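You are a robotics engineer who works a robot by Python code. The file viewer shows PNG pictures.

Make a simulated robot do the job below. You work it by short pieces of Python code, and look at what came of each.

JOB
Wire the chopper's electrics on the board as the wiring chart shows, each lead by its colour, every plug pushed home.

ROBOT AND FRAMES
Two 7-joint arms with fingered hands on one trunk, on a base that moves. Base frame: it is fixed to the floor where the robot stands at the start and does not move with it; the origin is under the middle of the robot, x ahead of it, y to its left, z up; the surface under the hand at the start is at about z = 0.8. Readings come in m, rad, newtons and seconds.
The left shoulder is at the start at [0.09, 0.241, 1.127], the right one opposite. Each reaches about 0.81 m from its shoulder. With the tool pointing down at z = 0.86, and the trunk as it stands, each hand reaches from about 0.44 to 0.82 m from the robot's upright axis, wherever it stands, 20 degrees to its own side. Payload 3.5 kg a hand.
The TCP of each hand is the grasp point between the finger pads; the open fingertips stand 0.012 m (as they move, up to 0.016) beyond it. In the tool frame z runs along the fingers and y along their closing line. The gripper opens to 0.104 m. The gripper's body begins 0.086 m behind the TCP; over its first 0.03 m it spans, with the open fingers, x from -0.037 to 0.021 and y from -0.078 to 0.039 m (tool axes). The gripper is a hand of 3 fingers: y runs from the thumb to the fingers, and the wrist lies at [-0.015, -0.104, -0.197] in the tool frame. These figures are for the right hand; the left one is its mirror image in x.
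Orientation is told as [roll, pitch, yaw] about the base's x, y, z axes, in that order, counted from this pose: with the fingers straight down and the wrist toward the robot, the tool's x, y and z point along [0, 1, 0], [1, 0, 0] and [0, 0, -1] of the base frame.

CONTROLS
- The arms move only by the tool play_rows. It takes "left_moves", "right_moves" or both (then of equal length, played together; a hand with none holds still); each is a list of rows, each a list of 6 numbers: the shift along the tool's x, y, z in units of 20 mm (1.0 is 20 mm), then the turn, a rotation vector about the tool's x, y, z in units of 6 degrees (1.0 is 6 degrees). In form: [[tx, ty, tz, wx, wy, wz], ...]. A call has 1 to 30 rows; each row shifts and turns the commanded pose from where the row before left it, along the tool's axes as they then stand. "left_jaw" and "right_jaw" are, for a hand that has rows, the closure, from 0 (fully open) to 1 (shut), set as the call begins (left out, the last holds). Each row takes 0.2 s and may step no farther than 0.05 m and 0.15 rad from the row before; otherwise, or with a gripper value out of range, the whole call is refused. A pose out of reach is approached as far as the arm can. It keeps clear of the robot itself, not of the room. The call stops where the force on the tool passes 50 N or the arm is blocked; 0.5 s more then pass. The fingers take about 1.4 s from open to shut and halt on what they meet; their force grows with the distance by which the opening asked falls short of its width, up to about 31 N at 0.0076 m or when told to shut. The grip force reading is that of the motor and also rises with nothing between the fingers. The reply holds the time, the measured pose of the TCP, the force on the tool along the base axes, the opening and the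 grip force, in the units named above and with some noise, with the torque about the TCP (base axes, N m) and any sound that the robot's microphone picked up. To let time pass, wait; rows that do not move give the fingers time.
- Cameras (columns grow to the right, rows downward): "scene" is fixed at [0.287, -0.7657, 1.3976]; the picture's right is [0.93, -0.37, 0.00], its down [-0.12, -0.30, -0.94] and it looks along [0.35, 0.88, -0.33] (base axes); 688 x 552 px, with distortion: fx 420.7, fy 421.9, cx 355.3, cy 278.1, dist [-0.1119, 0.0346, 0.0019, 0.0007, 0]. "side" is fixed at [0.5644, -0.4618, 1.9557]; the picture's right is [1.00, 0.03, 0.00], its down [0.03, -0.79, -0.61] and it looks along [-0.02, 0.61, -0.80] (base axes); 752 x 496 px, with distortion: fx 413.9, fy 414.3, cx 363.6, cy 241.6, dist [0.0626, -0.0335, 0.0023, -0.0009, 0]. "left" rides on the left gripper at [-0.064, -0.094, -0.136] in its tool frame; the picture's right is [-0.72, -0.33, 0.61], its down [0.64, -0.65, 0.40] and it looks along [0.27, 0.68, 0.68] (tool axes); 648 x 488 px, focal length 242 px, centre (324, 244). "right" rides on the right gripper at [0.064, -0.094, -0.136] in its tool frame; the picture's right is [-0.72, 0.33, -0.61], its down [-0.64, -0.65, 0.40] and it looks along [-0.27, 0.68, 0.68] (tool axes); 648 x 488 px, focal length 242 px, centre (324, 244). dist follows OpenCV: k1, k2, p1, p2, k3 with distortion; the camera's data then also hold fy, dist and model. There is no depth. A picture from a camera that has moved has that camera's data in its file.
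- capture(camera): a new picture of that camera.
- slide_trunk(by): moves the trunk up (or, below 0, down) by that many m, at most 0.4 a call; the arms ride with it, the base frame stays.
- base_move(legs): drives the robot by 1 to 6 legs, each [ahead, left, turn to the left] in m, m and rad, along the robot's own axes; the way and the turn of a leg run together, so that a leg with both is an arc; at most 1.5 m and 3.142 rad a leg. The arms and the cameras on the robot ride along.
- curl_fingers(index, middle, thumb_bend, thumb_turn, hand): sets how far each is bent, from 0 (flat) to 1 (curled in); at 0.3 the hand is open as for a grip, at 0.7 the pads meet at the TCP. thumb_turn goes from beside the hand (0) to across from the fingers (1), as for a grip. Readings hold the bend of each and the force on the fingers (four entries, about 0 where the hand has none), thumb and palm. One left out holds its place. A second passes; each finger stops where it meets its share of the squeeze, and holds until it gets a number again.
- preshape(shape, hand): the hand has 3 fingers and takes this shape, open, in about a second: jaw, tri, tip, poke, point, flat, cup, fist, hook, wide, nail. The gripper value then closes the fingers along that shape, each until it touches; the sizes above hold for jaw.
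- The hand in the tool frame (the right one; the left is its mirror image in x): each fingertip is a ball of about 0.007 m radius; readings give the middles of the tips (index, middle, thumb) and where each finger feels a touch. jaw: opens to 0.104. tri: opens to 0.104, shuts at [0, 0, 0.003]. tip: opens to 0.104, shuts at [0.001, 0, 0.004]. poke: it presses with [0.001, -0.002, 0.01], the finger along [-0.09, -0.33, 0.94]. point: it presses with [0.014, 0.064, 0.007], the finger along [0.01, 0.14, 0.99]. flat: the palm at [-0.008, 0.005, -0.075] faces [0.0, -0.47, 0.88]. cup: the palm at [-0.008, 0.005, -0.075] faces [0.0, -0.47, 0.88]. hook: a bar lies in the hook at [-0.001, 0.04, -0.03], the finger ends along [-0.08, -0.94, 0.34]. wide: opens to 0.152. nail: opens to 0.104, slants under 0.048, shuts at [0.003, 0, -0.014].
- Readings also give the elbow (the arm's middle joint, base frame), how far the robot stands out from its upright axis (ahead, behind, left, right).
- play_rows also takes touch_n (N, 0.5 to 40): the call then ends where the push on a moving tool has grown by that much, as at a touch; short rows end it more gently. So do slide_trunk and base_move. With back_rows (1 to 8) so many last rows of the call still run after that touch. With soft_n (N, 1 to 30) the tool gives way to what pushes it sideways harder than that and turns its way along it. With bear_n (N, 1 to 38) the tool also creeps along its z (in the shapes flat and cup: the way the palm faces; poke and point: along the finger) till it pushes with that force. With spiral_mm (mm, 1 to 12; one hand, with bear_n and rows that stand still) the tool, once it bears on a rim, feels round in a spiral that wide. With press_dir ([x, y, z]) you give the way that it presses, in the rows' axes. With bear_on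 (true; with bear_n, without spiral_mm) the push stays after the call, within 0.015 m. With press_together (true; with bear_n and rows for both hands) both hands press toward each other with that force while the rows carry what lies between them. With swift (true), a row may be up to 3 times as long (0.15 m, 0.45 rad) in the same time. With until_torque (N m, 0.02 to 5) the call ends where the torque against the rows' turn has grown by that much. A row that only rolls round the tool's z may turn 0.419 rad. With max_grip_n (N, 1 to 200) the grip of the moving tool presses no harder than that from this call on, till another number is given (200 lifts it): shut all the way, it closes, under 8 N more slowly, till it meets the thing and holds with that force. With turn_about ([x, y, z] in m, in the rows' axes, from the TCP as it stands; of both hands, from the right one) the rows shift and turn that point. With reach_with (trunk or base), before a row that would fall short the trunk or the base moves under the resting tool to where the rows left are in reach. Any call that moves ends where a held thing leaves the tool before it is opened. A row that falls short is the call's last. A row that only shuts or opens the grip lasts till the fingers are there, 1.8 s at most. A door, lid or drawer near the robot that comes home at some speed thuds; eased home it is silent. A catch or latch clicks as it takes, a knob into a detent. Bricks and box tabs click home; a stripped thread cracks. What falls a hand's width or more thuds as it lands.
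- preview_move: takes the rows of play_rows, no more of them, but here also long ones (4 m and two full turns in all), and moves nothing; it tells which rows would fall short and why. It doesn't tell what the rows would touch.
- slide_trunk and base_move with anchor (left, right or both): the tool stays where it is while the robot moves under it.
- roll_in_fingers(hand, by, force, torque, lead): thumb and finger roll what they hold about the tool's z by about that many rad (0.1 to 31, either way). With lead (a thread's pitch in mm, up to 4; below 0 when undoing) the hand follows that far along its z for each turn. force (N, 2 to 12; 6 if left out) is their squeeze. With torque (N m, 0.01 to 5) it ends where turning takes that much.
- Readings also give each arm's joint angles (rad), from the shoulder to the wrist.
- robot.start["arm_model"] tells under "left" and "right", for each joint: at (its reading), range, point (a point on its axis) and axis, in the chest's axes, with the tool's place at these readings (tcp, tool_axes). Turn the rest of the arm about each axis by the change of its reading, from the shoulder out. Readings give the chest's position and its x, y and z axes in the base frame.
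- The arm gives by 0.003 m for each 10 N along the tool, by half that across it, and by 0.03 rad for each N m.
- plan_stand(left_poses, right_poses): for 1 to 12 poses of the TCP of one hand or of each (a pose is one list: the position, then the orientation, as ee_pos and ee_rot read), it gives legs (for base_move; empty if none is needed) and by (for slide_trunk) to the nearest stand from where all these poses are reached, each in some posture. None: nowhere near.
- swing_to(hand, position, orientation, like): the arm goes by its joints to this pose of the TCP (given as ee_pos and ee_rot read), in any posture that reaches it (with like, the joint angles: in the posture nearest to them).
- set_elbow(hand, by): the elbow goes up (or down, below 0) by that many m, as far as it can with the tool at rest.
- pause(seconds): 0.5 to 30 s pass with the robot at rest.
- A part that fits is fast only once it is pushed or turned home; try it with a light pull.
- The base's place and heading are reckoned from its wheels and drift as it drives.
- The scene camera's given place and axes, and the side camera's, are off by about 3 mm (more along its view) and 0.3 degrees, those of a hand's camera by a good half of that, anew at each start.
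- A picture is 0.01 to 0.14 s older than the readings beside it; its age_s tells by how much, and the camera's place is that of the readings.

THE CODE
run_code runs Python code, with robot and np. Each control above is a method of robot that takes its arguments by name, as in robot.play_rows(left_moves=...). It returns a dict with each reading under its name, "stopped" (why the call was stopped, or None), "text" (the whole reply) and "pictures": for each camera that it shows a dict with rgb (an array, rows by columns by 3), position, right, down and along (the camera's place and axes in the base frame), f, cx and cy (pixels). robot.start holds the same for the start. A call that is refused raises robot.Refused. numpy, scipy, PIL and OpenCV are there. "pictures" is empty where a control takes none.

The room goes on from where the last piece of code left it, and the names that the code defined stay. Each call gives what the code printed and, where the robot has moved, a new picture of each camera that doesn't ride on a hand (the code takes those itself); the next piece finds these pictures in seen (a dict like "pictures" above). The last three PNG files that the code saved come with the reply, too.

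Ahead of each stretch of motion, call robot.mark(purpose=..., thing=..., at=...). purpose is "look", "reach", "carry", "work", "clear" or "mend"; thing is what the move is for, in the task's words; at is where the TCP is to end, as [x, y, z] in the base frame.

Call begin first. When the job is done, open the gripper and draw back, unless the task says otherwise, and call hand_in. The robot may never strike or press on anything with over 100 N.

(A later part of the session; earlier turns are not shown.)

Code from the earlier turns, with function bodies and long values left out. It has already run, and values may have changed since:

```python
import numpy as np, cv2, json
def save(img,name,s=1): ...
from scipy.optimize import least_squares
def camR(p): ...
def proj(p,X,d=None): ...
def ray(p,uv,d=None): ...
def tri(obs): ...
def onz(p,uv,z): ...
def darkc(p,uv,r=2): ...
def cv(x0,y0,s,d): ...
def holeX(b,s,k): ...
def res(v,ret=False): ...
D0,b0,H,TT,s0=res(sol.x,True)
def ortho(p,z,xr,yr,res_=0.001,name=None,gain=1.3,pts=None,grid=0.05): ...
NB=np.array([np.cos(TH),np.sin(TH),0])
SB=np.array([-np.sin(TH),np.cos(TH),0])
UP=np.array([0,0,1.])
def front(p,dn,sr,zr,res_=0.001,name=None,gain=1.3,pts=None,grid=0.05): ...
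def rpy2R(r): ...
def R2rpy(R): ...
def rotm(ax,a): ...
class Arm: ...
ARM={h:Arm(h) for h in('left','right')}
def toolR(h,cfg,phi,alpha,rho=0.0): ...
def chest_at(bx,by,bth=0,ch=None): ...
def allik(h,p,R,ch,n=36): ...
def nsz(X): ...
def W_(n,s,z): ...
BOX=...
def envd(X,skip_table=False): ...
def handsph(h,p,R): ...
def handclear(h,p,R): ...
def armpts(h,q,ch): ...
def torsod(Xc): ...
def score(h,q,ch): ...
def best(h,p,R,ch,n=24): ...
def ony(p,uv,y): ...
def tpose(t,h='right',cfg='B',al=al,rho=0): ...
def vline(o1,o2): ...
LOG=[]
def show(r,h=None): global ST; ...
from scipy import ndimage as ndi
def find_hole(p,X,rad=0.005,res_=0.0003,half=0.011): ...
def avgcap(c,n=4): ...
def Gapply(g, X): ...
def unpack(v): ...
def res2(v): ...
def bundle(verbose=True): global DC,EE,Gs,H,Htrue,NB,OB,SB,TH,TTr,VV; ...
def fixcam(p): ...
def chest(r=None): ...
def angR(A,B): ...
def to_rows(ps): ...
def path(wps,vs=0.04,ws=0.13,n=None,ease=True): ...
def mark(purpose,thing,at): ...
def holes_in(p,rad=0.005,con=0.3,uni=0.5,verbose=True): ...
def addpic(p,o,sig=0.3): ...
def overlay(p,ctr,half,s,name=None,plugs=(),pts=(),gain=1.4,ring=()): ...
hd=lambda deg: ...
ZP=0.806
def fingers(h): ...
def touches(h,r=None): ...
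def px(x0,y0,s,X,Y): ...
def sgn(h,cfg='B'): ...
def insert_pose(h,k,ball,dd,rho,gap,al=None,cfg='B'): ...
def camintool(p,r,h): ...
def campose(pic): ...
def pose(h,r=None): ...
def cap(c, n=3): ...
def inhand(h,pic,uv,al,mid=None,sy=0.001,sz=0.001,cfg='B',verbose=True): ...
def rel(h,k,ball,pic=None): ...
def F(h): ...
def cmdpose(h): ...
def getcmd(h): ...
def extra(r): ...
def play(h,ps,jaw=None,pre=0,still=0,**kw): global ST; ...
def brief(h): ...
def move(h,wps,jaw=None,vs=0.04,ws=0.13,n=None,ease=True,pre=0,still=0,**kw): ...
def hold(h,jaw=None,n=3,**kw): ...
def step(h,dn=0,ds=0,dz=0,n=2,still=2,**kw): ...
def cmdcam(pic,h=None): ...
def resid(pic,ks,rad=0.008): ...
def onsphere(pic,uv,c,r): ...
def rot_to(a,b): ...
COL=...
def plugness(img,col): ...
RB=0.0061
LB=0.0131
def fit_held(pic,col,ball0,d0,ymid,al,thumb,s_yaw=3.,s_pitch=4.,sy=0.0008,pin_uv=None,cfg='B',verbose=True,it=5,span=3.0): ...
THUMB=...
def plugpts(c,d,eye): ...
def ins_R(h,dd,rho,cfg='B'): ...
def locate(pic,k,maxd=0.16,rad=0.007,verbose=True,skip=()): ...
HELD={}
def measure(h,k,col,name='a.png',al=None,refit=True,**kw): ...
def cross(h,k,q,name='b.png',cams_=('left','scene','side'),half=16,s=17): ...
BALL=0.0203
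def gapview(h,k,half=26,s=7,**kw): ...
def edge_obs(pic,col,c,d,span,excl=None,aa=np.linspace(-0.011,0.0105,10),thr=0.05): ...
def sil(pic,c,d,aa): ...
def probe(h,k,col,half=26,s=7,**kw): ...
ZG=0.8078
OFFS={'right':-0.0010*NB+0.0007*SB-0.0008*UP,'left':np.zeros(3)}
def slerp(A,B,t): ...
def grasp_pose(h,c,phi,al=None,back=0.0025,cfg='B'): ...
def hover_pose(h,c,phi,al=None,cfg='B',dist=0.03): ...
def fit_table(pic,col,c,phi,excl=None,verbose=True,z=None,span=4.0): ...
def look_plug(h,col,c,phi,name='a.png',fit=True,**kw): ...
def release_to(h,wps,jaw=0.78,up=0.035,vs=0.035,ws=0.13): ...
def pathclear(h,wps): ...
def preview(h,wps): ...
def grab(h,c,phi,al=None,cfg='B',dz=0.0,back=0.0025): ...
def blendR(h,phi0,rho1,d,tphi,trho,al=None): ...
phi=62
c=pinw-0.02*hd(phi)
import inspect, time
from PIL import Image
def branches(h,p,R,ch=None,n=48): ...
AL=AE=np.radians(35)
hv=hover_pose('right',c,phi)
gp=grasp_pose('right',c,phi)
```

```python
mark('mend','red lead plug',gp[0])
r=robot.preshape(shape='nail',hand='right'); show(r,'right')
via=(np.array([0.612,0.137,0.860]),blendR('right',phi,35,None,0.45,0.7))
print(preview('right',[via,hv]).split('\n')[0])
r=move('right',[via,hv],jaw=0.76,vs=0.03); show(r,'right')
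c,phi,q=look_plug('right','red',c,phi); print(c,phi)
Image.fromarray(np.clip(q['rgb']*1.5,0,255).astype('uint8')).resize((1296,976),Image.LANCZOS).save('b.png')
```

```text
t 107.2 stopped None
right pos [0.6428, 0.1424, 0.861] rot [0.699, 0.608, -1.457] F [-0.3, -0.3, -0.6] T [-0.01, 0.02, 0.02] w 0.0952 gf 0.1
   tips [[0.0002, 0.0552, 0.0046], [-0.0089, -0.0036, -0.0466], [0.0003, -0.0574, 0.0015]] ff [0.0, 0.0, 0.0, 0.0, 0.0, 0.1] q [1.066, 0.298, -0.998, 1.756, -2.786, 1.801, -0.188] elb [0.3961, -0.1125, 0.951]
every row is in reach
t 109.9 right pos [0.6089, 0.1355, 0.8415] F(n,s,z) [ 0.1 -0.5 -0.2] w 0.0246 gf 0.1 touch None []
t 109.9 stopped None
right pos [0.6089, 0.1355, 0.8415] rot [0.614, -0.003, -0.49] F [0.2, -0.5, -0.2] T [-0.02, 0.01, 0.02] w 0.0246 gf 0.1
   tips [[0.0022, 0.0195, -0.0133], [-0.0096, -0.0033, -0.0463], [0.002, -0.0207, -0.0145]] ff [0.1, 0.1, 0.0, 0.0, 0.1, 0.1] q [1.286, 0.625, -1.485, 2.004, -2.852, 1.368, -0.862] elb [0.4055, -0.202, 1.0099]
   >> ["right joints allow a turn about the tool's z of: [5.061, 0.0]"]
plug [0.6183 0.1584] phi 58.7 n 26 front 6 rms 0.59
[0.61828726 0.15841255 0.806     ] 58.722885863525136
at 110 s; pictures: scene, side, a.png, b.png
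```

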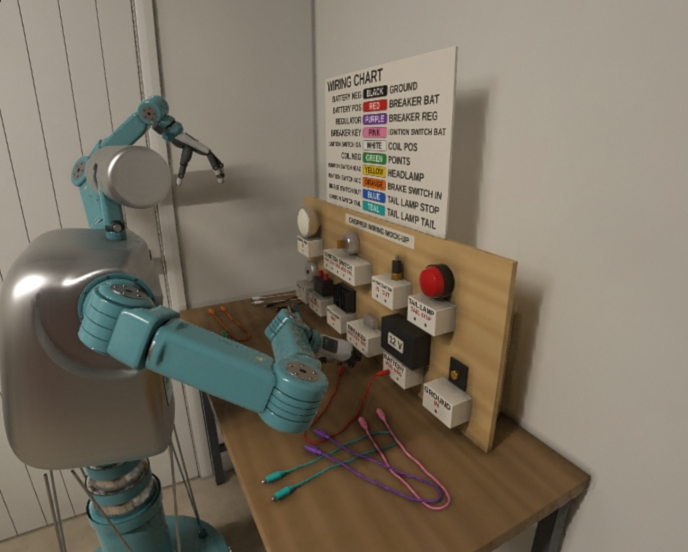

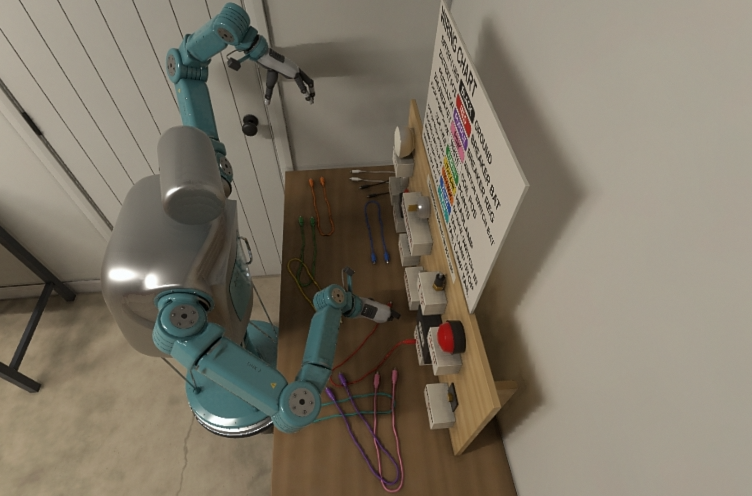

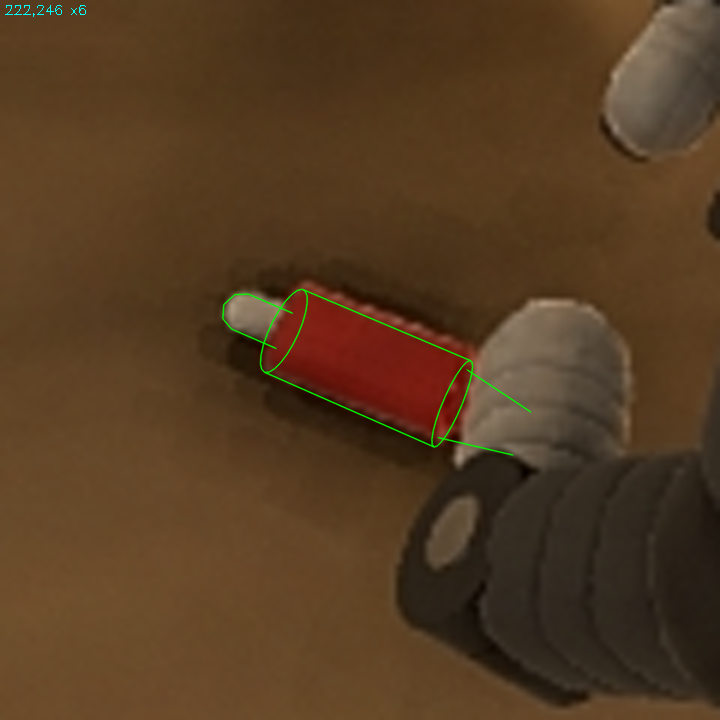

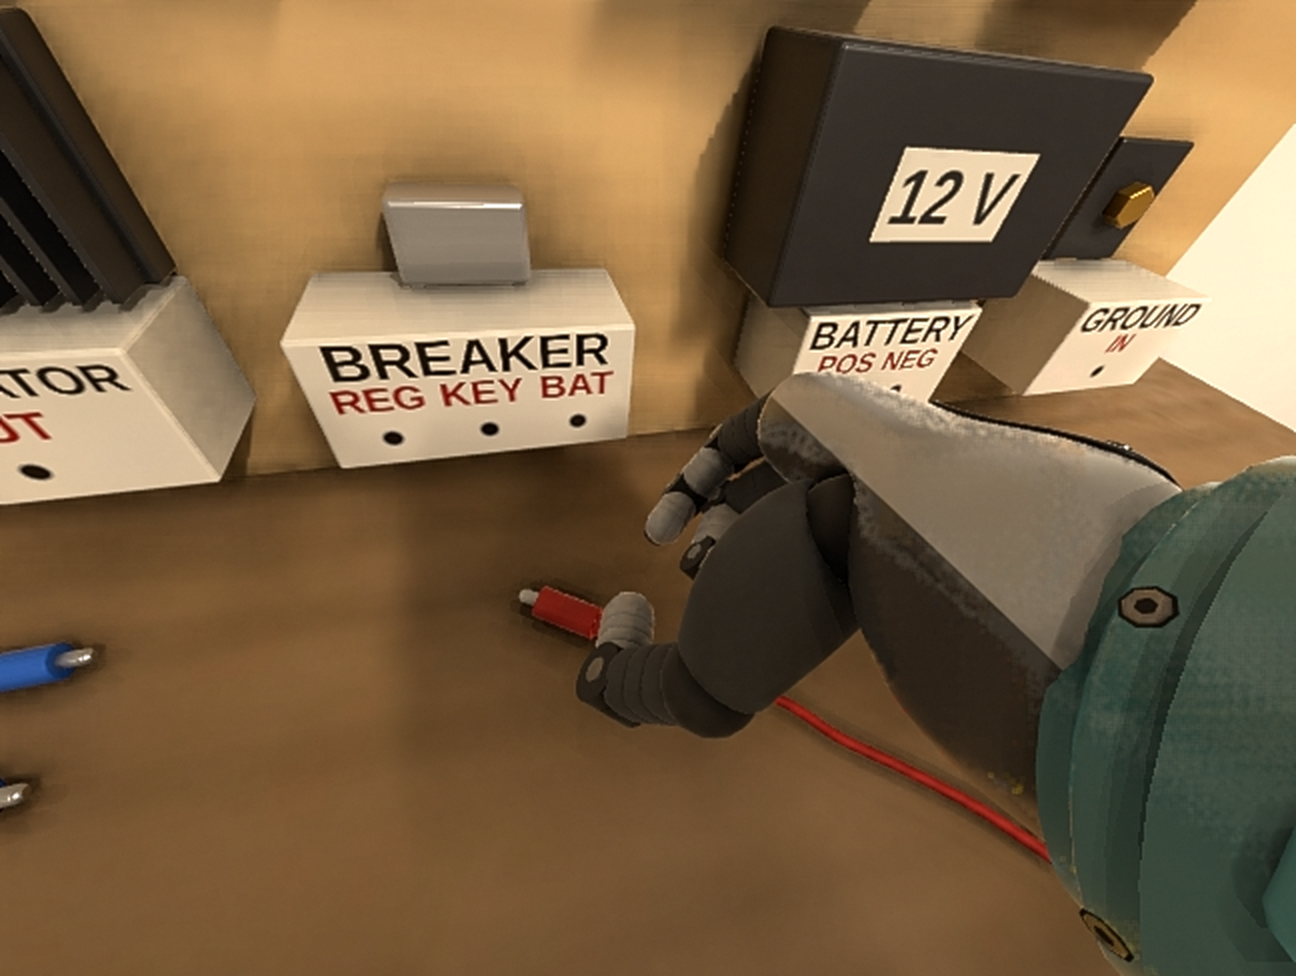

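```python
PN={'right':np.array([0.0025,-0.0005,-0.014]),'left':np.array([-0.0025,-0.0005,-0.014])}
def npose(h,c,phi,al=None,back=0.0025,z=0.806,cfg='B'):
    al=AL if al is None else al; R=toolR(h,cfg,np.radians(phi),al)
    return np.r_[c[0],c[1],z]-back*hd(phi)-R@PN[h],R
g1=npose('right',c,phi,z=0.820); g2=npose('right',c,phi,z=0.8055)
print(preview('right',[g1,g2]).split('\n')[:2])
mark('mend','red lead plug',g2[0])
r=move('right',[g1,g2],vs=0.012,still=0); show(r,'right')
p,R=pose('right')[:2]; print('pinch',p+R@PN['right'])
pic=cap('right',2); overlay(pic,np.r_[c[:2],ZP],50,8,'a.png',gain=1.8);
```

```text
['every row is in reach', 'right fingertips at the last pose, as now bent (base frame): [[0.634, 0.146, 0.804], [0.599, 0.135, 0.826], [0.598, 0.167, 0.806]]']
t 111.6 right pos [0.6203, 0.1623, 0.7954] F(n,s,z) [-1.3 -1.9  5.5] w 0.0246 gf 0.0 touch [None, [-11.9, 1.2, -24.7], [-3.1, -23.7, -7.1]] []
t 111.6 stopped None
right pos [0.6203, 0.1623, 0.7954] rot [0.612, -0.002, -0.549] F [-1.1, -2.0, 5.5] T [-0.1, 0.07, 0.0] w 0.0246 gf 0.0
   tips [[0.0022, 0.0195, -0.0133], [-0.0092, -0.0037, -0.0473], [0.002, -0.0207, -0.0145]] ff [0.0, 4.7, 0.1, 0.0, 1.2, 0.1] q [1.417, 0.475, -1.763, 1.81, -2.859, 1.3, -0.604] elb [0.4323, -0.1566, 1.0263]
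   >> ["right joints allow a turn about the tool's z of: [5.236, 0.0]"]
pinch [0.61638109 0.15634126 0.80763493]
at 112 s; pictures: scene, side, a.png
```

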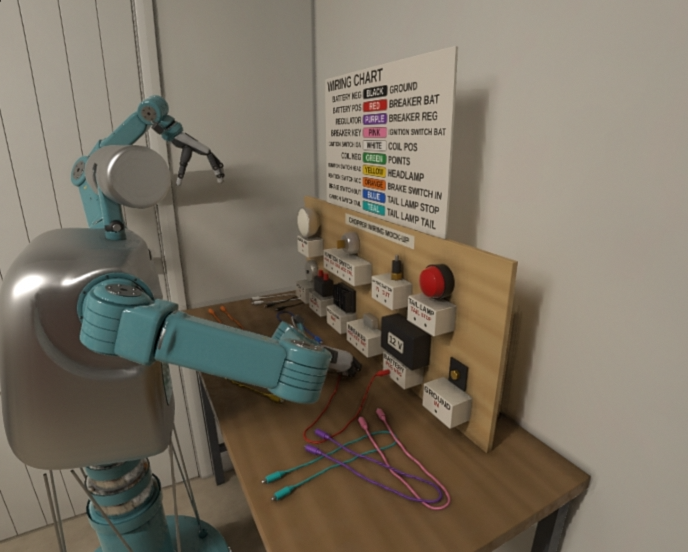

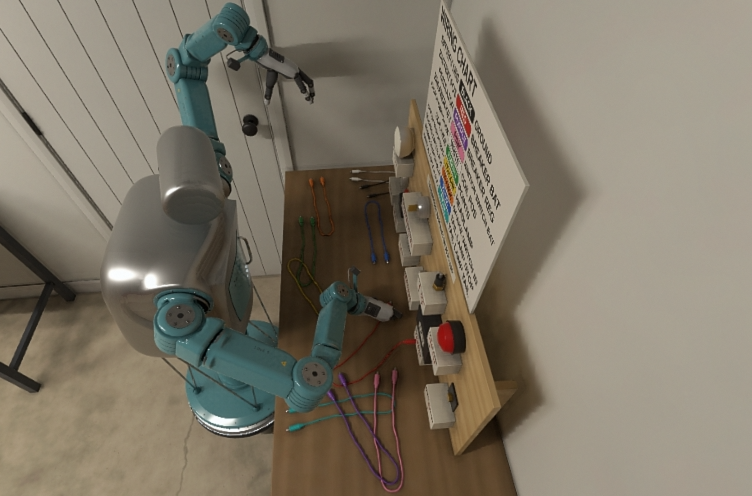

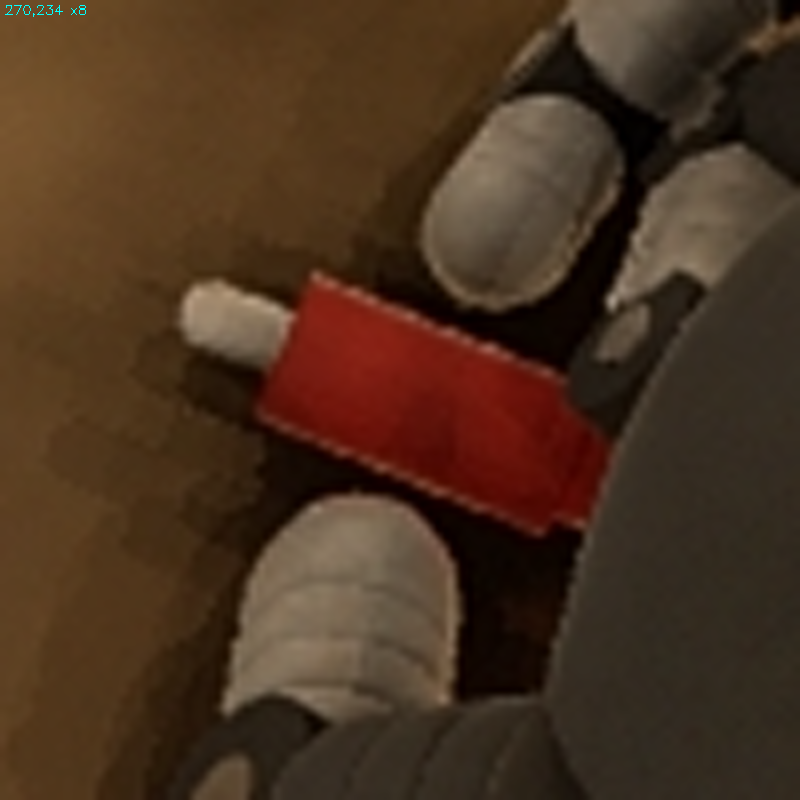

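```python
pic=cap('right',4); q,o=locate(pic,'k_bat'); 
p,R=campose(q); print('pinch',p+R@PN['right'], 'mid touch',p+R@np.array([-11.9,1.2,-24.7])*1e-3,'thumb touch',p+R@np.array([-3.1,-23.7,-7.1])*1e-3)
overlay(q,np.r_[c[:2],ZP],50,8,'a.png',plugs=[(np.r_[c[:2],ZP],hd(phi))],gain=1.8);
pc=cap('scene',6); overlay(pc,np.r_[c[:2],ZP],20,18,'b.png',plugs=[(np.r_[c[:2],ZP],hd(phi))],gain=1.8);
pl=cap('left',6); overlay(pl,np.r_[c[:2],ZP],20,18,'c.png',plugs=[(np.r_[c[:2],ZP],hd(phi))],gain=1.8);
```

```text
holes {'k_reg': [0.0, 0.2], 'k_key': [-0.0, 0.1], 'k_bat': [0.0, -0.0]} true-cmd [-0.4  0.2  2.2]
pinch [0.61648706 0.15647124 0.8076745 ] mid touch [0.60861203 0.14026936 0.80814677] thumb touch [0.59637767 0.16799889 0.79873381]
at 112 s; pictures: a.png, b.png, c.png
```

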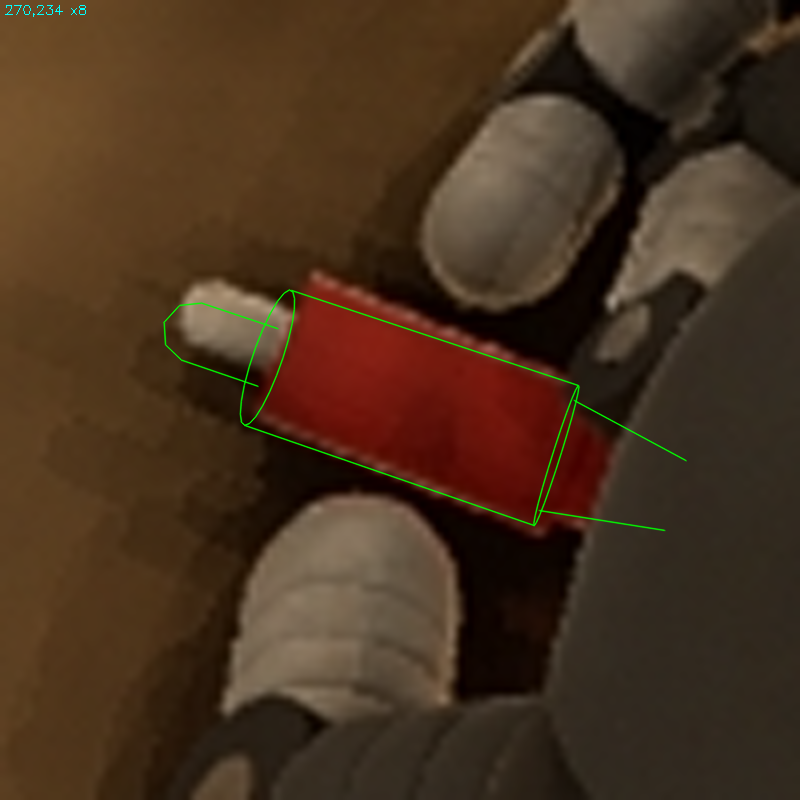

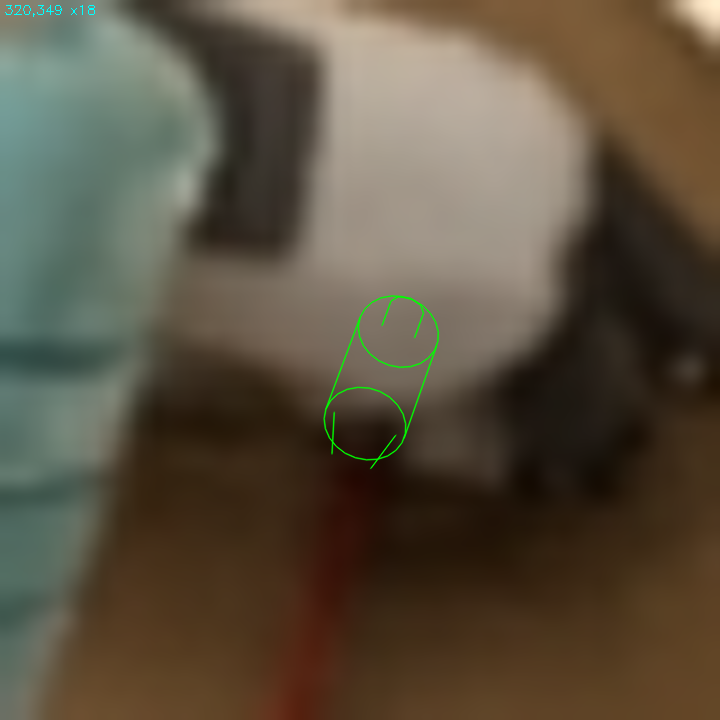

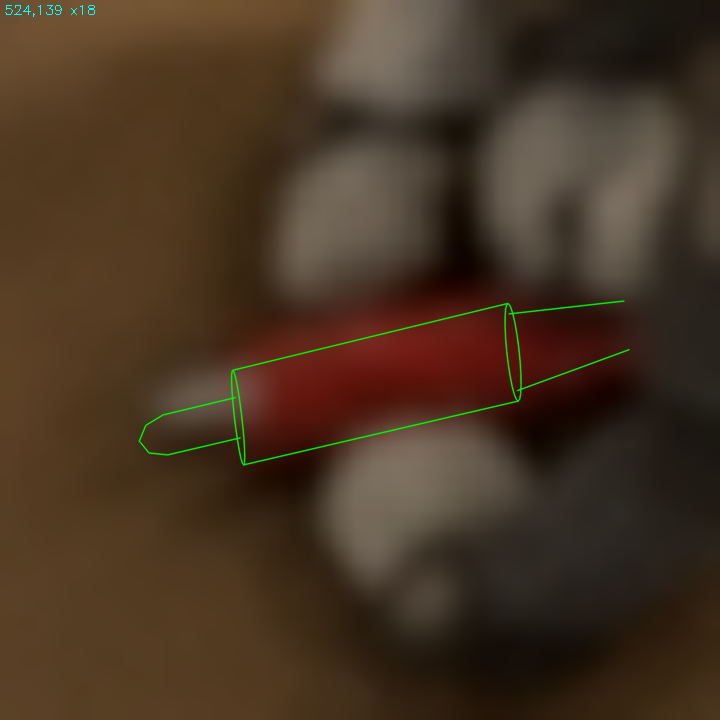

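```python
r=hold('right',1.0,5,max_grip_n=8); show(r,'right')
pic=cap('right',2); q,o=locate(pic,'k_bat'); overlay(q,np.r_[c[:2],ZP],50,8,'a.png',gain=1.8);
pl=cap('left',6); overlay(pl,np.r_[c[:2],ZP],20,18,'c.png',gain=1.8);
```

```text
t 113.7 right pos [0.6211, 0.1614, 0.7952] F(n,s,z) [ 0.6 -1.   3.2] w 0.0067 gf 7.6 touch [[2.7, 6.1, -13.1], None, [2.5, -9.6, -13.9]] []
t 113.7 stopped None
right pos [0.6211, 0.1614, 0.7952] rot [0.612, 0.0, -0.549] F [0.7, -0.9, 3.2] T [0.0, -0.01, 0.01] w 0.0067 gf 7.6
   tips [[0.0041, 0.0095, -0.0137], [-0.0082, -0.0025, -0.0562], [0.0031, -0.0134, -0.0152]] ff [10.5, 0.0, 0.0, 0.0, 9.2, 0.1] q [1.415, 0.473, -1.763, 1.81, -2.859, 1.3, -0.604] elb [0.4324, -0.1575, 1.0273]
   >> ["right joints allow a turn about the tool's z of: [5.236, 0.0]"]
holes {'k_reg': [-0.5, 0.0], 'k_key': [-0.1, 0.0], 'k_bat': [0.1, -0.0]} true-cmd [-1.5  0.9  1.4]
at 114 s; pictures: scene, side, a.png, c.png
```

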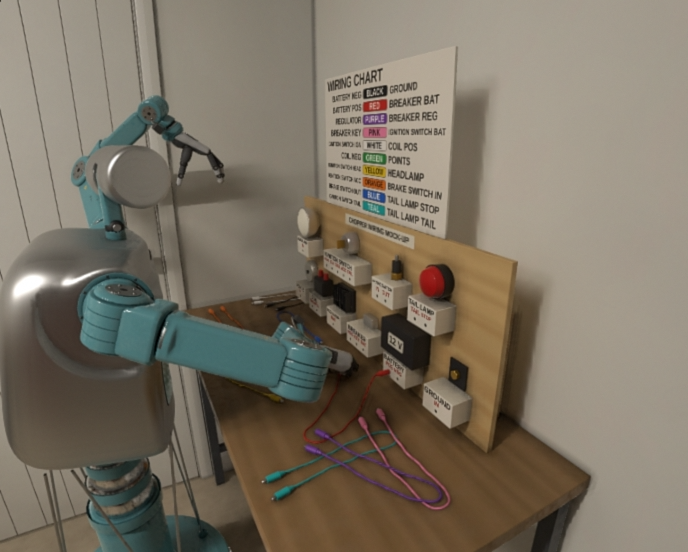

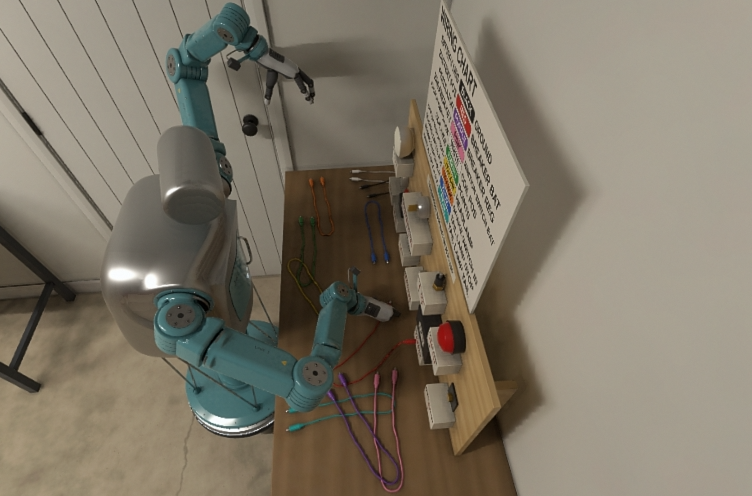

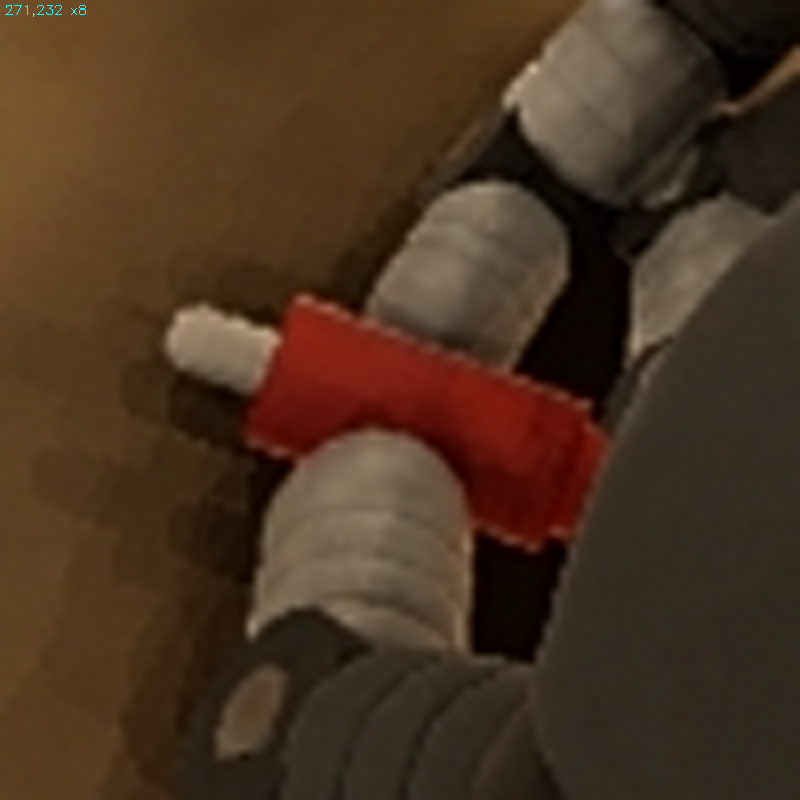

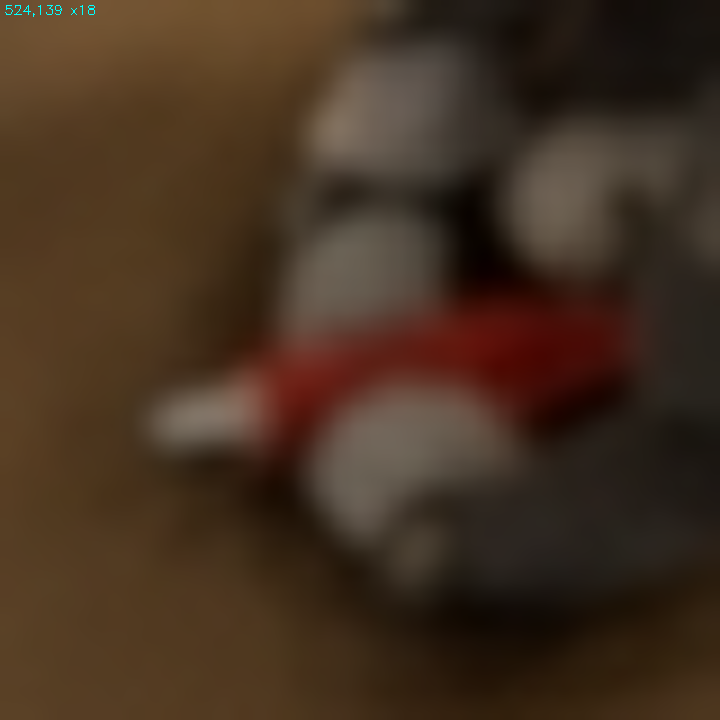

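```python
def fit_held(pic,col,ball0,d0,ymid,al,thumb,s_yaw=3.,s_pitch=4.,sy=0.0008,pin_uv=None,cfg='B',verbose=True,it=5,span=3.0,pitch0=0.):
    h=pic['cam']; p,R=campose(pic); eye=R.T@(np.array(pic['position'])-p); s=sgn(h,cfg); P0=np.array([s*0.0036,0,-0.0144])
    dn=np.array([s*np.cos(al),0,np.sin(al)]); un=np.array([s*np.sin(al),0,-np.cos(al)]); yv=np.array([0,1.,0])
    def unp(x): d=dn+x[3]*yv+x[4]*un; return x[:3],d/np.linalg.norm(d)
    def contour(x):
        b,d=unp(x); c=b-BALL*d; v=c-eye; e=np.cross(d,v); e/=np.linalg.norm(e); f=np.cross(e,d); Pn=[];Nn=[]
        for sg in(1,-1):
            for a in np.linspace(-0.011,0.0115,16): Pn.append(c+a*d+sg*RB*e); Nn.append(sg*e)
        fs=f*np.sign(f@v)*np.sign(v@d+LB)
        for t in(-0.95,-0.75,0.75,0.95):
            Pn.append(c+LB*d+RB*(np.sin(t)*e-np.cos(t)*fs)); Nn.append(d)
        Pn=np.array(Pn);Nn=np.array(Nn); u=proj(pic,p+Pn@R.T); n=proj(pic,p+(Pn+0.001*Nn)@R.T)-u
        return u,n/np.linalg.norm(n,axis=1)[:,None]
    x=np.r_[ball0,(d0@yv)/(d0@dn),(d0@un)/(d0@dn)]; img=pic['rgb'].astype(np.float32); pn=plugness(img,col)
    for k in range(it):
        u,n=contour(x); ts=np.arange(-span,span+.01,0.25); obs=[];idx=[]
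        for i in range(len(u)):
            if any(cv2.pointPolygonTest(thumb.astype(np.float32),tuple(map(float,u[i]+t*n[i])),False)>=0 for t in(-1,0,1.5)): continue
            q=u[i]+ts[:,None]*n[i]
            pp=ndi.map_coordinates(pn,[q[:,1],q[:,0]],order=1); lo,hi=pp[:3].mean(),pp[-3:].mean()
            if hi-lo<0.05: continue
            j=np.where((pp[:-1]<(lo+hi)/2)&(pp[1:]>=(lo+hi)/2))[0]
            if len(j)==0: continue
            j=j[-1]; t=ts[j]+0.25*((lo+hi)/2-pp[j])/(pp[j+1]-pp[j]); obs.append(u[i]+t*n[i]); idx.append(i)
        obs=np.array(obs); nn=n[idx]
        def rr(z):
            x=z[:5]; b,d=unp(x); uu,_=contour(x); a=(P0-b)@dn/(d@dn); m=b+a*d
            r=[(((uu[idx]-obs)*nn).sum(1)+z[5])/0.35,[(m[1]-ymid)/sy,x[3]/np.radians(s_yaw),(x[4]-np.radians(pitch0))/np.radians(s_pitch),z[5]/0.3,((m-P0)@un)/0.003]]
            if pin_uv is not None: r.append((proj(pic,p+R@b)[0]-pin_uv)/0.4)
            return np.concatenate(r)
        z=least_squares(rr,np.r_[x,0],loss='soft_l1',x_scale=[1e-3]*3+[.03,.03,.3]).x; x=z[:5]
    b,d=unp(x); a=(P0-b)@dn/(d@dn); m=b+a*d
    if verbose: print('ball',(b*1e3).round(1),'yaw %.1f pitch %.1f'%(np.degrees(x[3]),np.degrees(x[4])),'lever %.1f depth(u) %.1f y %.1f'%(-a*1e3,(m-P0)@un*1e3,m[1]*1e3),'n',len(idx),'rms %.2f'%(0.35*np.sqrt(np.mean(rr(z)[:len(idx)]**2))))
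    return b,d,obs
THUMB_TIP=dict(THUMB)
THUMB['right']=np.array([(290,465),(335,425),(400,420),(455,455),(482,510),(485,660),(245,660),(250,540)])/8+[271,232]-0.5
d=np.array([np.cos(AL),0,np.sin(AL)]); b=np.array([0.0036,-0.002,-0.0144])+0.0215*d
b,d,obs=fit_held(q,'red',b,d,-0.0019,AL,THUMB['right'],s_pitch=6); HELD['right']=(b,d)
p,R=campose(q); overlay(q,p+R@(b-0.015*d),34,9,'b.png',plugs=[(p+R@(b-BALL*d),R@d)],gain=1.7)
print('plug centre',p+R@(b-BALL*d))
Ri=ins_R('right',d,35); tgt=(H['k_bat']-0.012*NB-Ri@b-OFFS['right'],Ri)
p0,R0=getcmd('right')
w=[(p0+[0,0,0.02],R0),(0.5*(p0+tgt[0])+[-0.012,0,0.018],blendR('right',phi,35,None,0.35,0.9)),tgt]
print(pathclear('right',w),handclear('right',tgt[0]+0.019*NB,Ri)); print(preview('right',w).split('\n')[:3])
```

```text
ball [20.6 -2.2 -3.1] yaw -0.1 pitch 3.0 lever 20.4 depth(u) -0.6 y -2.2 n 20 rms 0.27
plug centre [0.61439414 0.15854521 0.80727199]
[ 9 24 30 30 30 31 31 34 35 35 34 32 30] 0.012338105516718647
['every row is in reach', 'right fingertips at the last pose, as now bent (base frame): [[0.648, 0.137, 0.853], [0.615, 0.125, 0.886], [0.645, 0.154, 0.867]]']
at 114 s; pictures: scene, side, b.png
```

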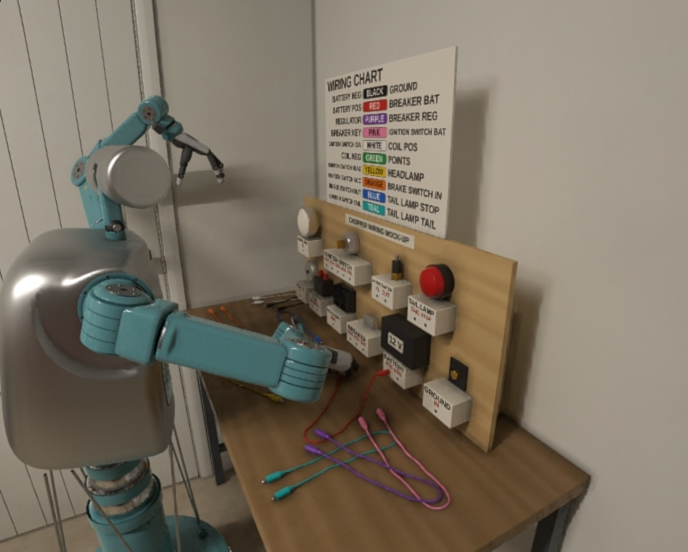

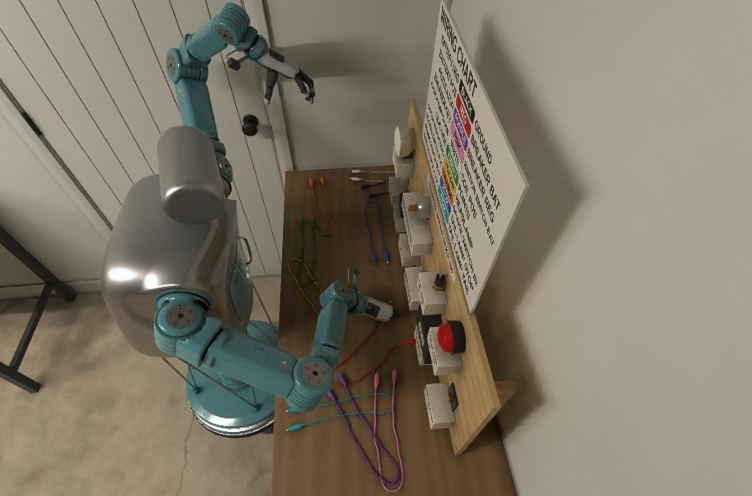

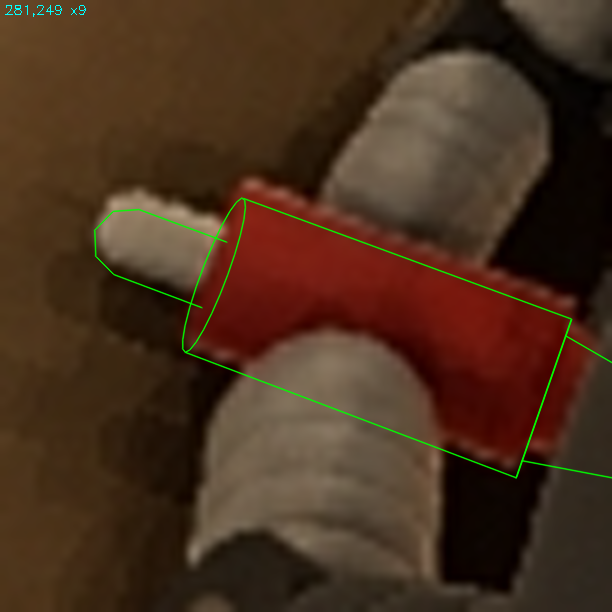

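```python
print(COL)
img=q['rgb'].astype(np.float32); pn=plugness(img,'red')
a=pn[249:249+68,281:281+68]; a=(a-a.min())/(a.max()-a.min())
Image.fromarray((cv2.resize(a,None,fx=9,fy=9,interpolation=cv2.INTER_NEAREST)*255).astype('uint8')).save('a.png')
un=np.array([np.sin(AL),0,-np.cos(AL)])
b2,d2,obs=fit_held(q,'red',b+0.002*un,d,-0.0019,AL,THUMB['right'],s_pitch=6,span=2.0)
overlay(q,p+R@(b-0.015*d),34,9,'b.png',plugs=[(p+R@(b2-BALL*d2),R@d2)],gain=1.7); print(obs.round(1).tolist())
```

```text
{'red': (200, 35, 30), 'yellow': (200, 160, 25), 'purple': (110, 55, 150), 'pink': (225, 115, 140), 'teal': (35, 150, 135), 'blue': (40, 70, 150), 'green': (35, 120, 50), 'orange': (225, 95, 25)}
ball [21.1 -0.9 -2.2] yaw 2.0 pitch -2.7 lever 21.4 depth(u) 1.1 y -1.6 n 23 rms 0.78
[[334.0, 298.2], [332.2, 296.3], [305.1, 286.5], [303.0, 285.7], [340.4, 278.4], [338.3, 277.6], [333.3, 278.3], [331.3, 277.2], [329.1, 276.8], [327.0, 276.2], [325.0, 275.3], [323.1, 274.2], [320.9, 273.8], [318.8, 273.2], [316.7, 272.5], [315.4, 269.8], [312.5, 271.6], [310.5, 270.8], [308.5, 270.0], [305.4, 269.7], [304.6, 270.7], [300.3, 282.6], [300.3, 283.9]]
at 114 s; pictures: a.png, b.png
```

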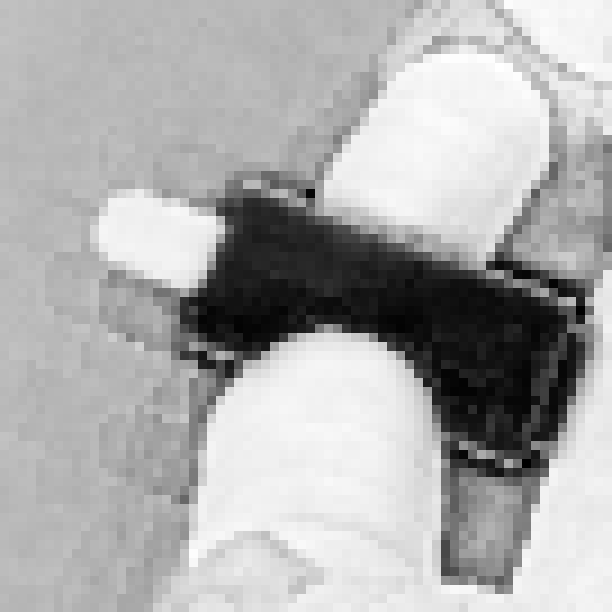

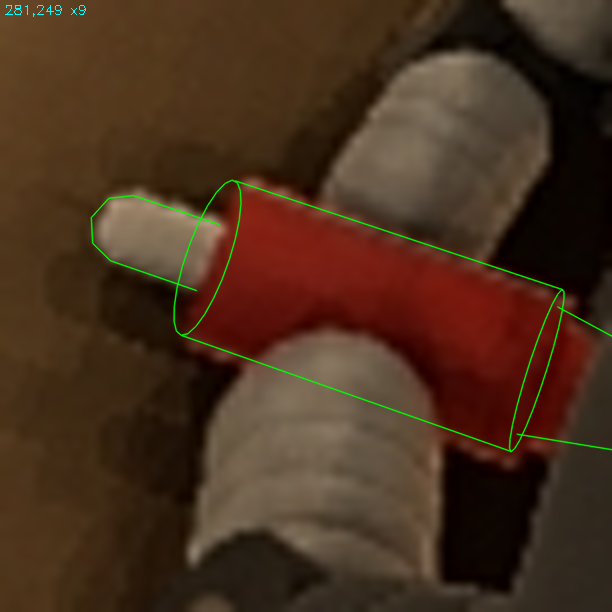

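```python
GEO=dict(RB=0.0063,LB=0.0131,RP=0.0027,BALL=0.0203)
def model_edges(b,d,eye,G=GEO):
    """outline points and outward normals of a plug (ball centre b, axis d) seen from eye; tags: 0 side, 1 front rim, 2 pin side, 3 nose, 4 rear shoulder"""
    c=b-BALL*d; v=c-eye; e=np.cross(d,v); e/=np.linalg.norm(e); f=np.cross(e,d); f*=np.sign(f@v)   # f points away from the eye
    P=[];N=[];T=[]; rb,lb,rp,bl=G['RB'],G['LB'],G['RP'],G['BALL']
    for sg in(1,-1):
        for a in np.linspace(-0.011,0.0113,17): P.append(c+a*d+sg*rb*e); N.append(sg*e); T.append(0)
        for a in np.linspace(lb+0.0025,bl-0.0005,4): P.append(c+a*d+sg*rp*e); N.append(sg*e); T.append(2)
    sf=(c+lb*d-eye)@d   # >0: front face hidden, the near half of the rim is the outline... 
    for t in(-1.0,-0.8,-0.62,0.62,0.8,1.0):
        P.append(c+lb*d+rb*(np.sin(t)*e-np.sign(sf)*np.cos(t)*f)); N.append(d); T.append(1)
    for t in(-0.2,0,0.2):
        P.append(c+lb*d+(rb if sf>0 else rp)*(np.sin(t)*e-np.cos(t)*f)); N.append(d); T.append(5)
    w=(c+bl*d-eye); w/=np.linalg.norm(w); dd=d-(d@w)*w; dd/=np.linalg.norm(dd)
    for t in np.linspace(-1.1,1.1,7):
        n=np.cos(t)*dd+np.sin(t)*e; P.append(c+bl*d+rp*n); N.append(n); T.append(3)
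    return np.array(P),np.array(N),np.array(T)
def find_edges(pic,P,N,masks,span,gmin=6.0,lam=0.0):
    img=pic.get('_sm')
    if img is None: img=pic['_sm']=np.stack([ndi.spline_filter(ndi.gaussian_filter(pic['rgb'][:,:,j].astype(np.float64),0.55)) for j in range(3)])
    u=proj(pic,P); n=proj(pic,P+0.0005*N)-u; n/=np.linalg.norm(n,axis=1)[:,None]; ts=np.arange(-span-0.5,span+0.51,0.2); out=[]
    for i in range(len(u)):
        if any(cv2.pointPolygonTest(m.astype(np.float32),tuple(map(float,u[i]+t*n[i])),False)>=0 for m in masks for t in(-1,0,1.5)): continue
        tg=np.array([-n[i][1],n[i][0]]); prof=0
        for k in(-0.6,0,0.6):
            qq=u[i]+ts[:,None]*n[i]+k*tg; prof=prof+np.stack([ndi.map_coordinates(img[j],[qq[:,1],qq[:,0]],order=3,prefilter=False) for j in range(3)],1)/3
        g=np.linalg.norm(np.gradient(prof,0.2,axis=0),axis=1); pk=[j for j in range(1,len(g)-1) if g[j]>=g[j-1] and g[j]>g[j+1]]
        if not pk: continue
        j=max(pk,key=lambda j:g[j]*np.exp(-0.5*(ts[j]/(1.2*span))**2))
        if g[j]<gmin: continue
        t=ts[j]+0.2*0.5*(g[j-1]-g[j+1])/(g[j-1]-2*g[j]+g[j+1]-1e-9); out.append((i,u[i]+t*n[i],n[i],g[j]))
    return np.array([o[0] for o in out]),np.array([o[1] for o in out]),np.array([o[2] for o in out]),np.array([o[3] for o in out])
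def tips(h,r=None): return np.array((r or ST)[h+'_fingertips'])
def fit2(pic,b0,d0,masks,al=None,cfg='B',spans=(3,2.5,2,1.5,1.5),free=False,s_yaw=2.5,s_pitch=12,sy=0.0006,verbose=True,yaw0=None,extra_=None):
    h=pic['cam']; al=AL if al is None else al; p,R=campose(pic); eye=np.array(pic['position']); s=sgn(h,cfg); T_=tips(h); P0=(T_[0]+T_[2])/2; P0[[0,2]]=0.5*P0[[0,2]]+0.5*np.array([s*0.0036,-0.0144])
    dn=np.array([s*np.cos(al),0,np.sin(al)]); un=np.array([s*np.sin(al),0,-np.cos(al)]); yv=np.array([0,1.,0]); L=T_[0]-T_[2]
    if yaw0 is None: yaw0=-0.5*(L@dn)/L[1]
    def unp(x):
        d=dn*np.cos(x[4])+un*np.sin(x[4])+x[3]*yv; G=dict(GEO)
        if free: G['RB']+=x[5]; G['RP']+=x[6]; G['BALL']+=x[7]
        return x[:3],d/np.linalg.norm(d),G
    x=np.r_[b0,d0@yv,np.arctan2(d0@un,d0@dn),0,0,0]
    for sp in spans:
        b,d,G=unp(x); P,N,T=model_edges(p+R@b,R@d,eye,G); idx,obs,nn,g=find_edges(pic,P,N,masks,sp); sg=0.25+3.0/g
        def rr(x):
            b,d,G=unp(x); P,_,_=model_edges(p+R@b,R@d,eye,G); m=b+((P0-b)@d)*d
            return np.r_[((proj(pic,P[idx])-obs)*nn).sum(1)/sg,(m[1]-P0[1])/sy,(x[3]-yaw0)/np.radians(s_yaw),x[4]/np.radians(s_pitch),((m-P0)@un)/0.004,x[5:]/0.0005]
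        x=least_squares(rr,x,loss='cauchy',f_scale=1.5,x_scale=[1e-3]*3+[.03,.03,3e-4,3e-4,3e-4]).x
    b,d,G=unp(x); a=(P0-b)@d; m=b+a*d; res=rr(x)[:len(idx)]*sg
    if verbose:
        print('ball',(b*1e3).round(1),'yaw %.1f (prior %.1f) pitch %.1f'%(np.degrees(x[3]),np.degrees(yaw0),np.degrees(x[4])),'lever %.1f u %.1f dy %.1f'%(-a*1e3,(m-P0)@un*1e3,(m[1]-P0[1])*1e3),'n',len(idx),'mad %.2f'%np.median(np.abs(res)),(x[5:]*1e3).round(2) if free else '')
    return b,d,(obs,T[idx],res)
def showfit(q,b,d,obs,name=None,half=34,s=9,ring=(),gain=1.7):
    p,R=campose(q); ctr=p+R@(b-0.012*d); a=overlay(q,ctr,half,s,plugs=[],ring=ring,gain=gain); u=proj(q,ctr)[0]; x0=int(max(0,u[0]-half)); y0=int(max(0,u[1]-half))
    P,N,T=model_edges(p+R@b,R@d,np.array(q['position']))
    for uv in proj(q,P): cv2.circle(a,tuple(int(round(v)) for v in (uv-[x0,y0]+0.5)*s-0.5),2,(0,255,0),-1)
    if obs is not None:
        for uv in obs[0]: cv2.circle(a,tuple(int(round(v)) for v in (uv-[x0,y0]+0.5)*s-0.5),1,(255,255,0),-1)
    if name: Image.fromarray(a).save(name)
    return a
pic=cap('right',4); q,o=locate(pic,'k_bat')
BODY={'right':np.array([(800,190),(700,300),(612,440),(540,650),(530,800),(800,800)])/8+[271,232]-0.5}
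for fr in (False,True):
    b3,d3,obs=fit2(q,b2,d2,[THUMB['right'],BODY['right']],free=fr)
    print({t:obs[2][obs[1]==t].round(2).tolist() for t in set(obs[1])})
    if not fr: showfit(q,b3,d3,obs,'b.png'); HELD['right']=(b3,d3)
```

```text
holes {'k_reg': [-0.5, 0.0], 'k_key': [-0.1, 0.0], 'k_bat': [0.1, -0.0]} true-cmd [-1.5  0.9  1.4]
ball [22.3 -4.7 -8.6] yaw 1.1 (prior -2.1) pitch 1.5 lever 18.8 u 5.4 dy -3.2 n 46 mad 0.10 
{np.int64(0): [-0.12, -0.07, -0.21, -0.17, -0.45, -0.05, -0.04, -0.18, -0.04, -0.09, 0.99, -0.03, -0.03, -0.12, -0.11, 0.26, -0.01, -0.16, 1.01, -0.01, -0.18, -0.27], np.int64(1): [-0.48, -0.35, -0.05, -0.27, -0.32, -0.29], np.int64(2): [-0.05, 0.06, -0.09, 0.1, -0.14, -0.08, 0.08, 0.07], np.int64(3): [0.01, -0.03, 0.05, 0.19, 0.09, -0.02, -0.04], np.int64(5): [0.18, 0.27, 0.23]}
ball [21.6 -2.6 -5.2] yaw -1.9 (prior -2.1) pitch 5.8 lever 20.2 u 0.8 dy 0.0 n 46 mad 0.08 [ 0.32  0.06 -0.45]
{np.int64(0): [0.07, -0.15, 0.09, -0.04, -0.16, 0.06, -0.09, -0.0, -0.1, -0.02, -0.06, 0.1, -0.12, 0.1, 0.12, 0.23, -0.07, 0.03, 1.29, 0.07, -0.15, -0.01], np.int64(1): [-0.17, -0.2, -0.03, -0.24, -0.13, 0.11], np.int64(2): [-0.03, 0.02, -0.03, 0.12, -0.06, -0.16, 0.09, 0.04], np.int64(3): [-0.04, -0.08, 0.0, 0.15, 0.06, -0.04, -0.03], np.int64(5): [0.08, 0.15, 0.12]}
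at 114 s; pictures: b.png
```

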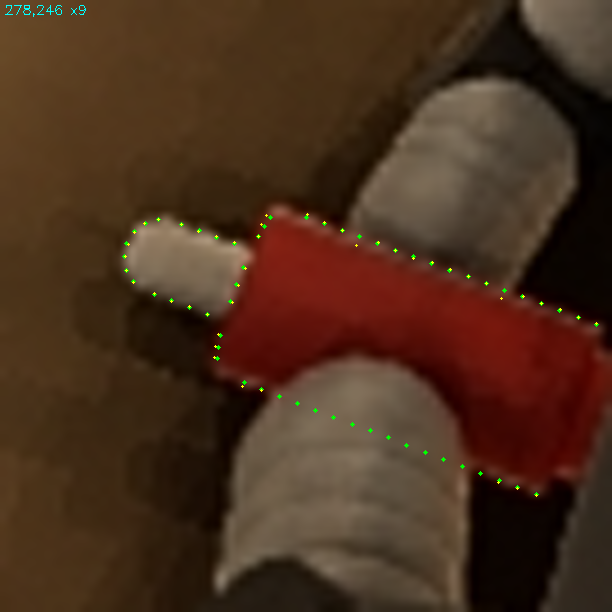

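```python
GEO=dict(RB=0.0066,LB=0.0131,RP=0.00275,BALL=0.0199)
src=inspect.getsource(fit2)
src=src.replace("x=least_squares(rr,x,loss='cauchy',f_scale=1.5,x_scale=[1e-3]*3+[.03,.03,3e-4,3e-4,3e-4]).x",
"""w=np.ones(len(rr(x)))
        for _ in range(3):
            x=least_squares(lambda x:rr(x)*w,x,x_scale=[1e-3]*3+[.03,.03,3e-4,3e-4,3e-4],max_nfev=8).x; w[:len(idx)]=1/np.sqrt(1+(rr(x)[:len(idx)]/1.2)**2)""")
FIT2SRC=src; exec(src)
MASKS={'right':[THUMB['right'],BODY['right']]}
b,d,obs=fit2(q,b3,d3,MASKS['right']); HELD['right']=(b,d)
Ri=ins_R('right',d,35); tgt=(H['k_bat']-0.012*NB-Ri@b-OFFS['right'],Ri)
p0,R0=getcmd('right')
w=[(p0+[0,0,0.02],R0),(0.5*(p0+tgt[0])+[-0.012,0,0.018],blendR('right',phi,35,None,0.35,0.9)),tgt]
pv=preview('right',w).split('\n')[0]; print(pv)
if 'every row' in pv:
    mark('carry','red lead plug',tgt[0])
    r=move('right',w,vs=0.03,max_grip_n=8); show(r,'right')
    def meas(h,k,name='a.png',n=2,skip=(),**kw):
        pic=cap(h,n); q,o=locate(pic,k,skip=skip); p,R=campose(q); b,d=HELD[h]
        b,d,obs=fit2(q,b,d,MASKS[h],**kw); HELD[h]=(b,d)
        e=(nsz(p+R@b)-nsz(H[k]))[0]; print('ball-hole',(e*1e3).round(1),'gap %.1f'%((BALL-LB-e[0])*1e3),'axis s,z deg',np.degrees((np.array([SB,UP])@R@d)).round(1))
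        showfit(q,b,d,obs,name,half=40,s=9,ring=[H[k]]); return e,q,o
    e,q,o=meas('right','k_bat')
```

```text
ball [21.6 -2.6 -5.3] yaw -1.7 (prior -2.1) pitch 5.6 lever 20.2 u 0.9 dy -0.1 n 46 mad 0.08 
every row is in reach
t 116.8 right pos [0.6494, 0.1526, 0.847] F(n,s,z) [-1.  -1.1 -0.1] w 0.007 gf 3.8 touch [[3.6, 4.7, -14.2], None, [3.3, -7.8, -13.6]] []
t 116.8 stopped None
right pos [0.6494, 0.1526, 0.847] rot [0.492, 0.609, -1.494] F [-0.9, -1.2, -0.1] T [0.02, -0.02, 0.04] w 0.007 gf 3.8
   tips [[0.0023, 0.0099, -0.0129], [-0.0088, -0.003, -0.055], [0.0033, -0.0142, -0.0148]] ff [4.9, 0.1, 0.1, 0.0, 4.6, 0.0] q [1.431, 0.372, -1.4, 1.581, -2.276, 1.569, -0.072] elb [0.4404, -0.1252, 1.0386]
   >> ["right joints allow a turn about the tool's z of: [4.189, -1.047]"]
holes {'k_reg': [-0.0, -0.2], 'k_key': [-0.1, -0.1]} true-cmd [-1.6  0.2  0.5]
ball [21.1 -3.3 -4.9] yaw -4.5 (prior -0.3) pitch 5.2 lever 20.2 u 0.9 dy 0.4 n 46 mad 0.17 
ball-hole [-12.8   0.5   1.2] gap 20.0 axis s,z deg [2.6 1.3]
at 118 s; pictures: scene, side, a.png
```

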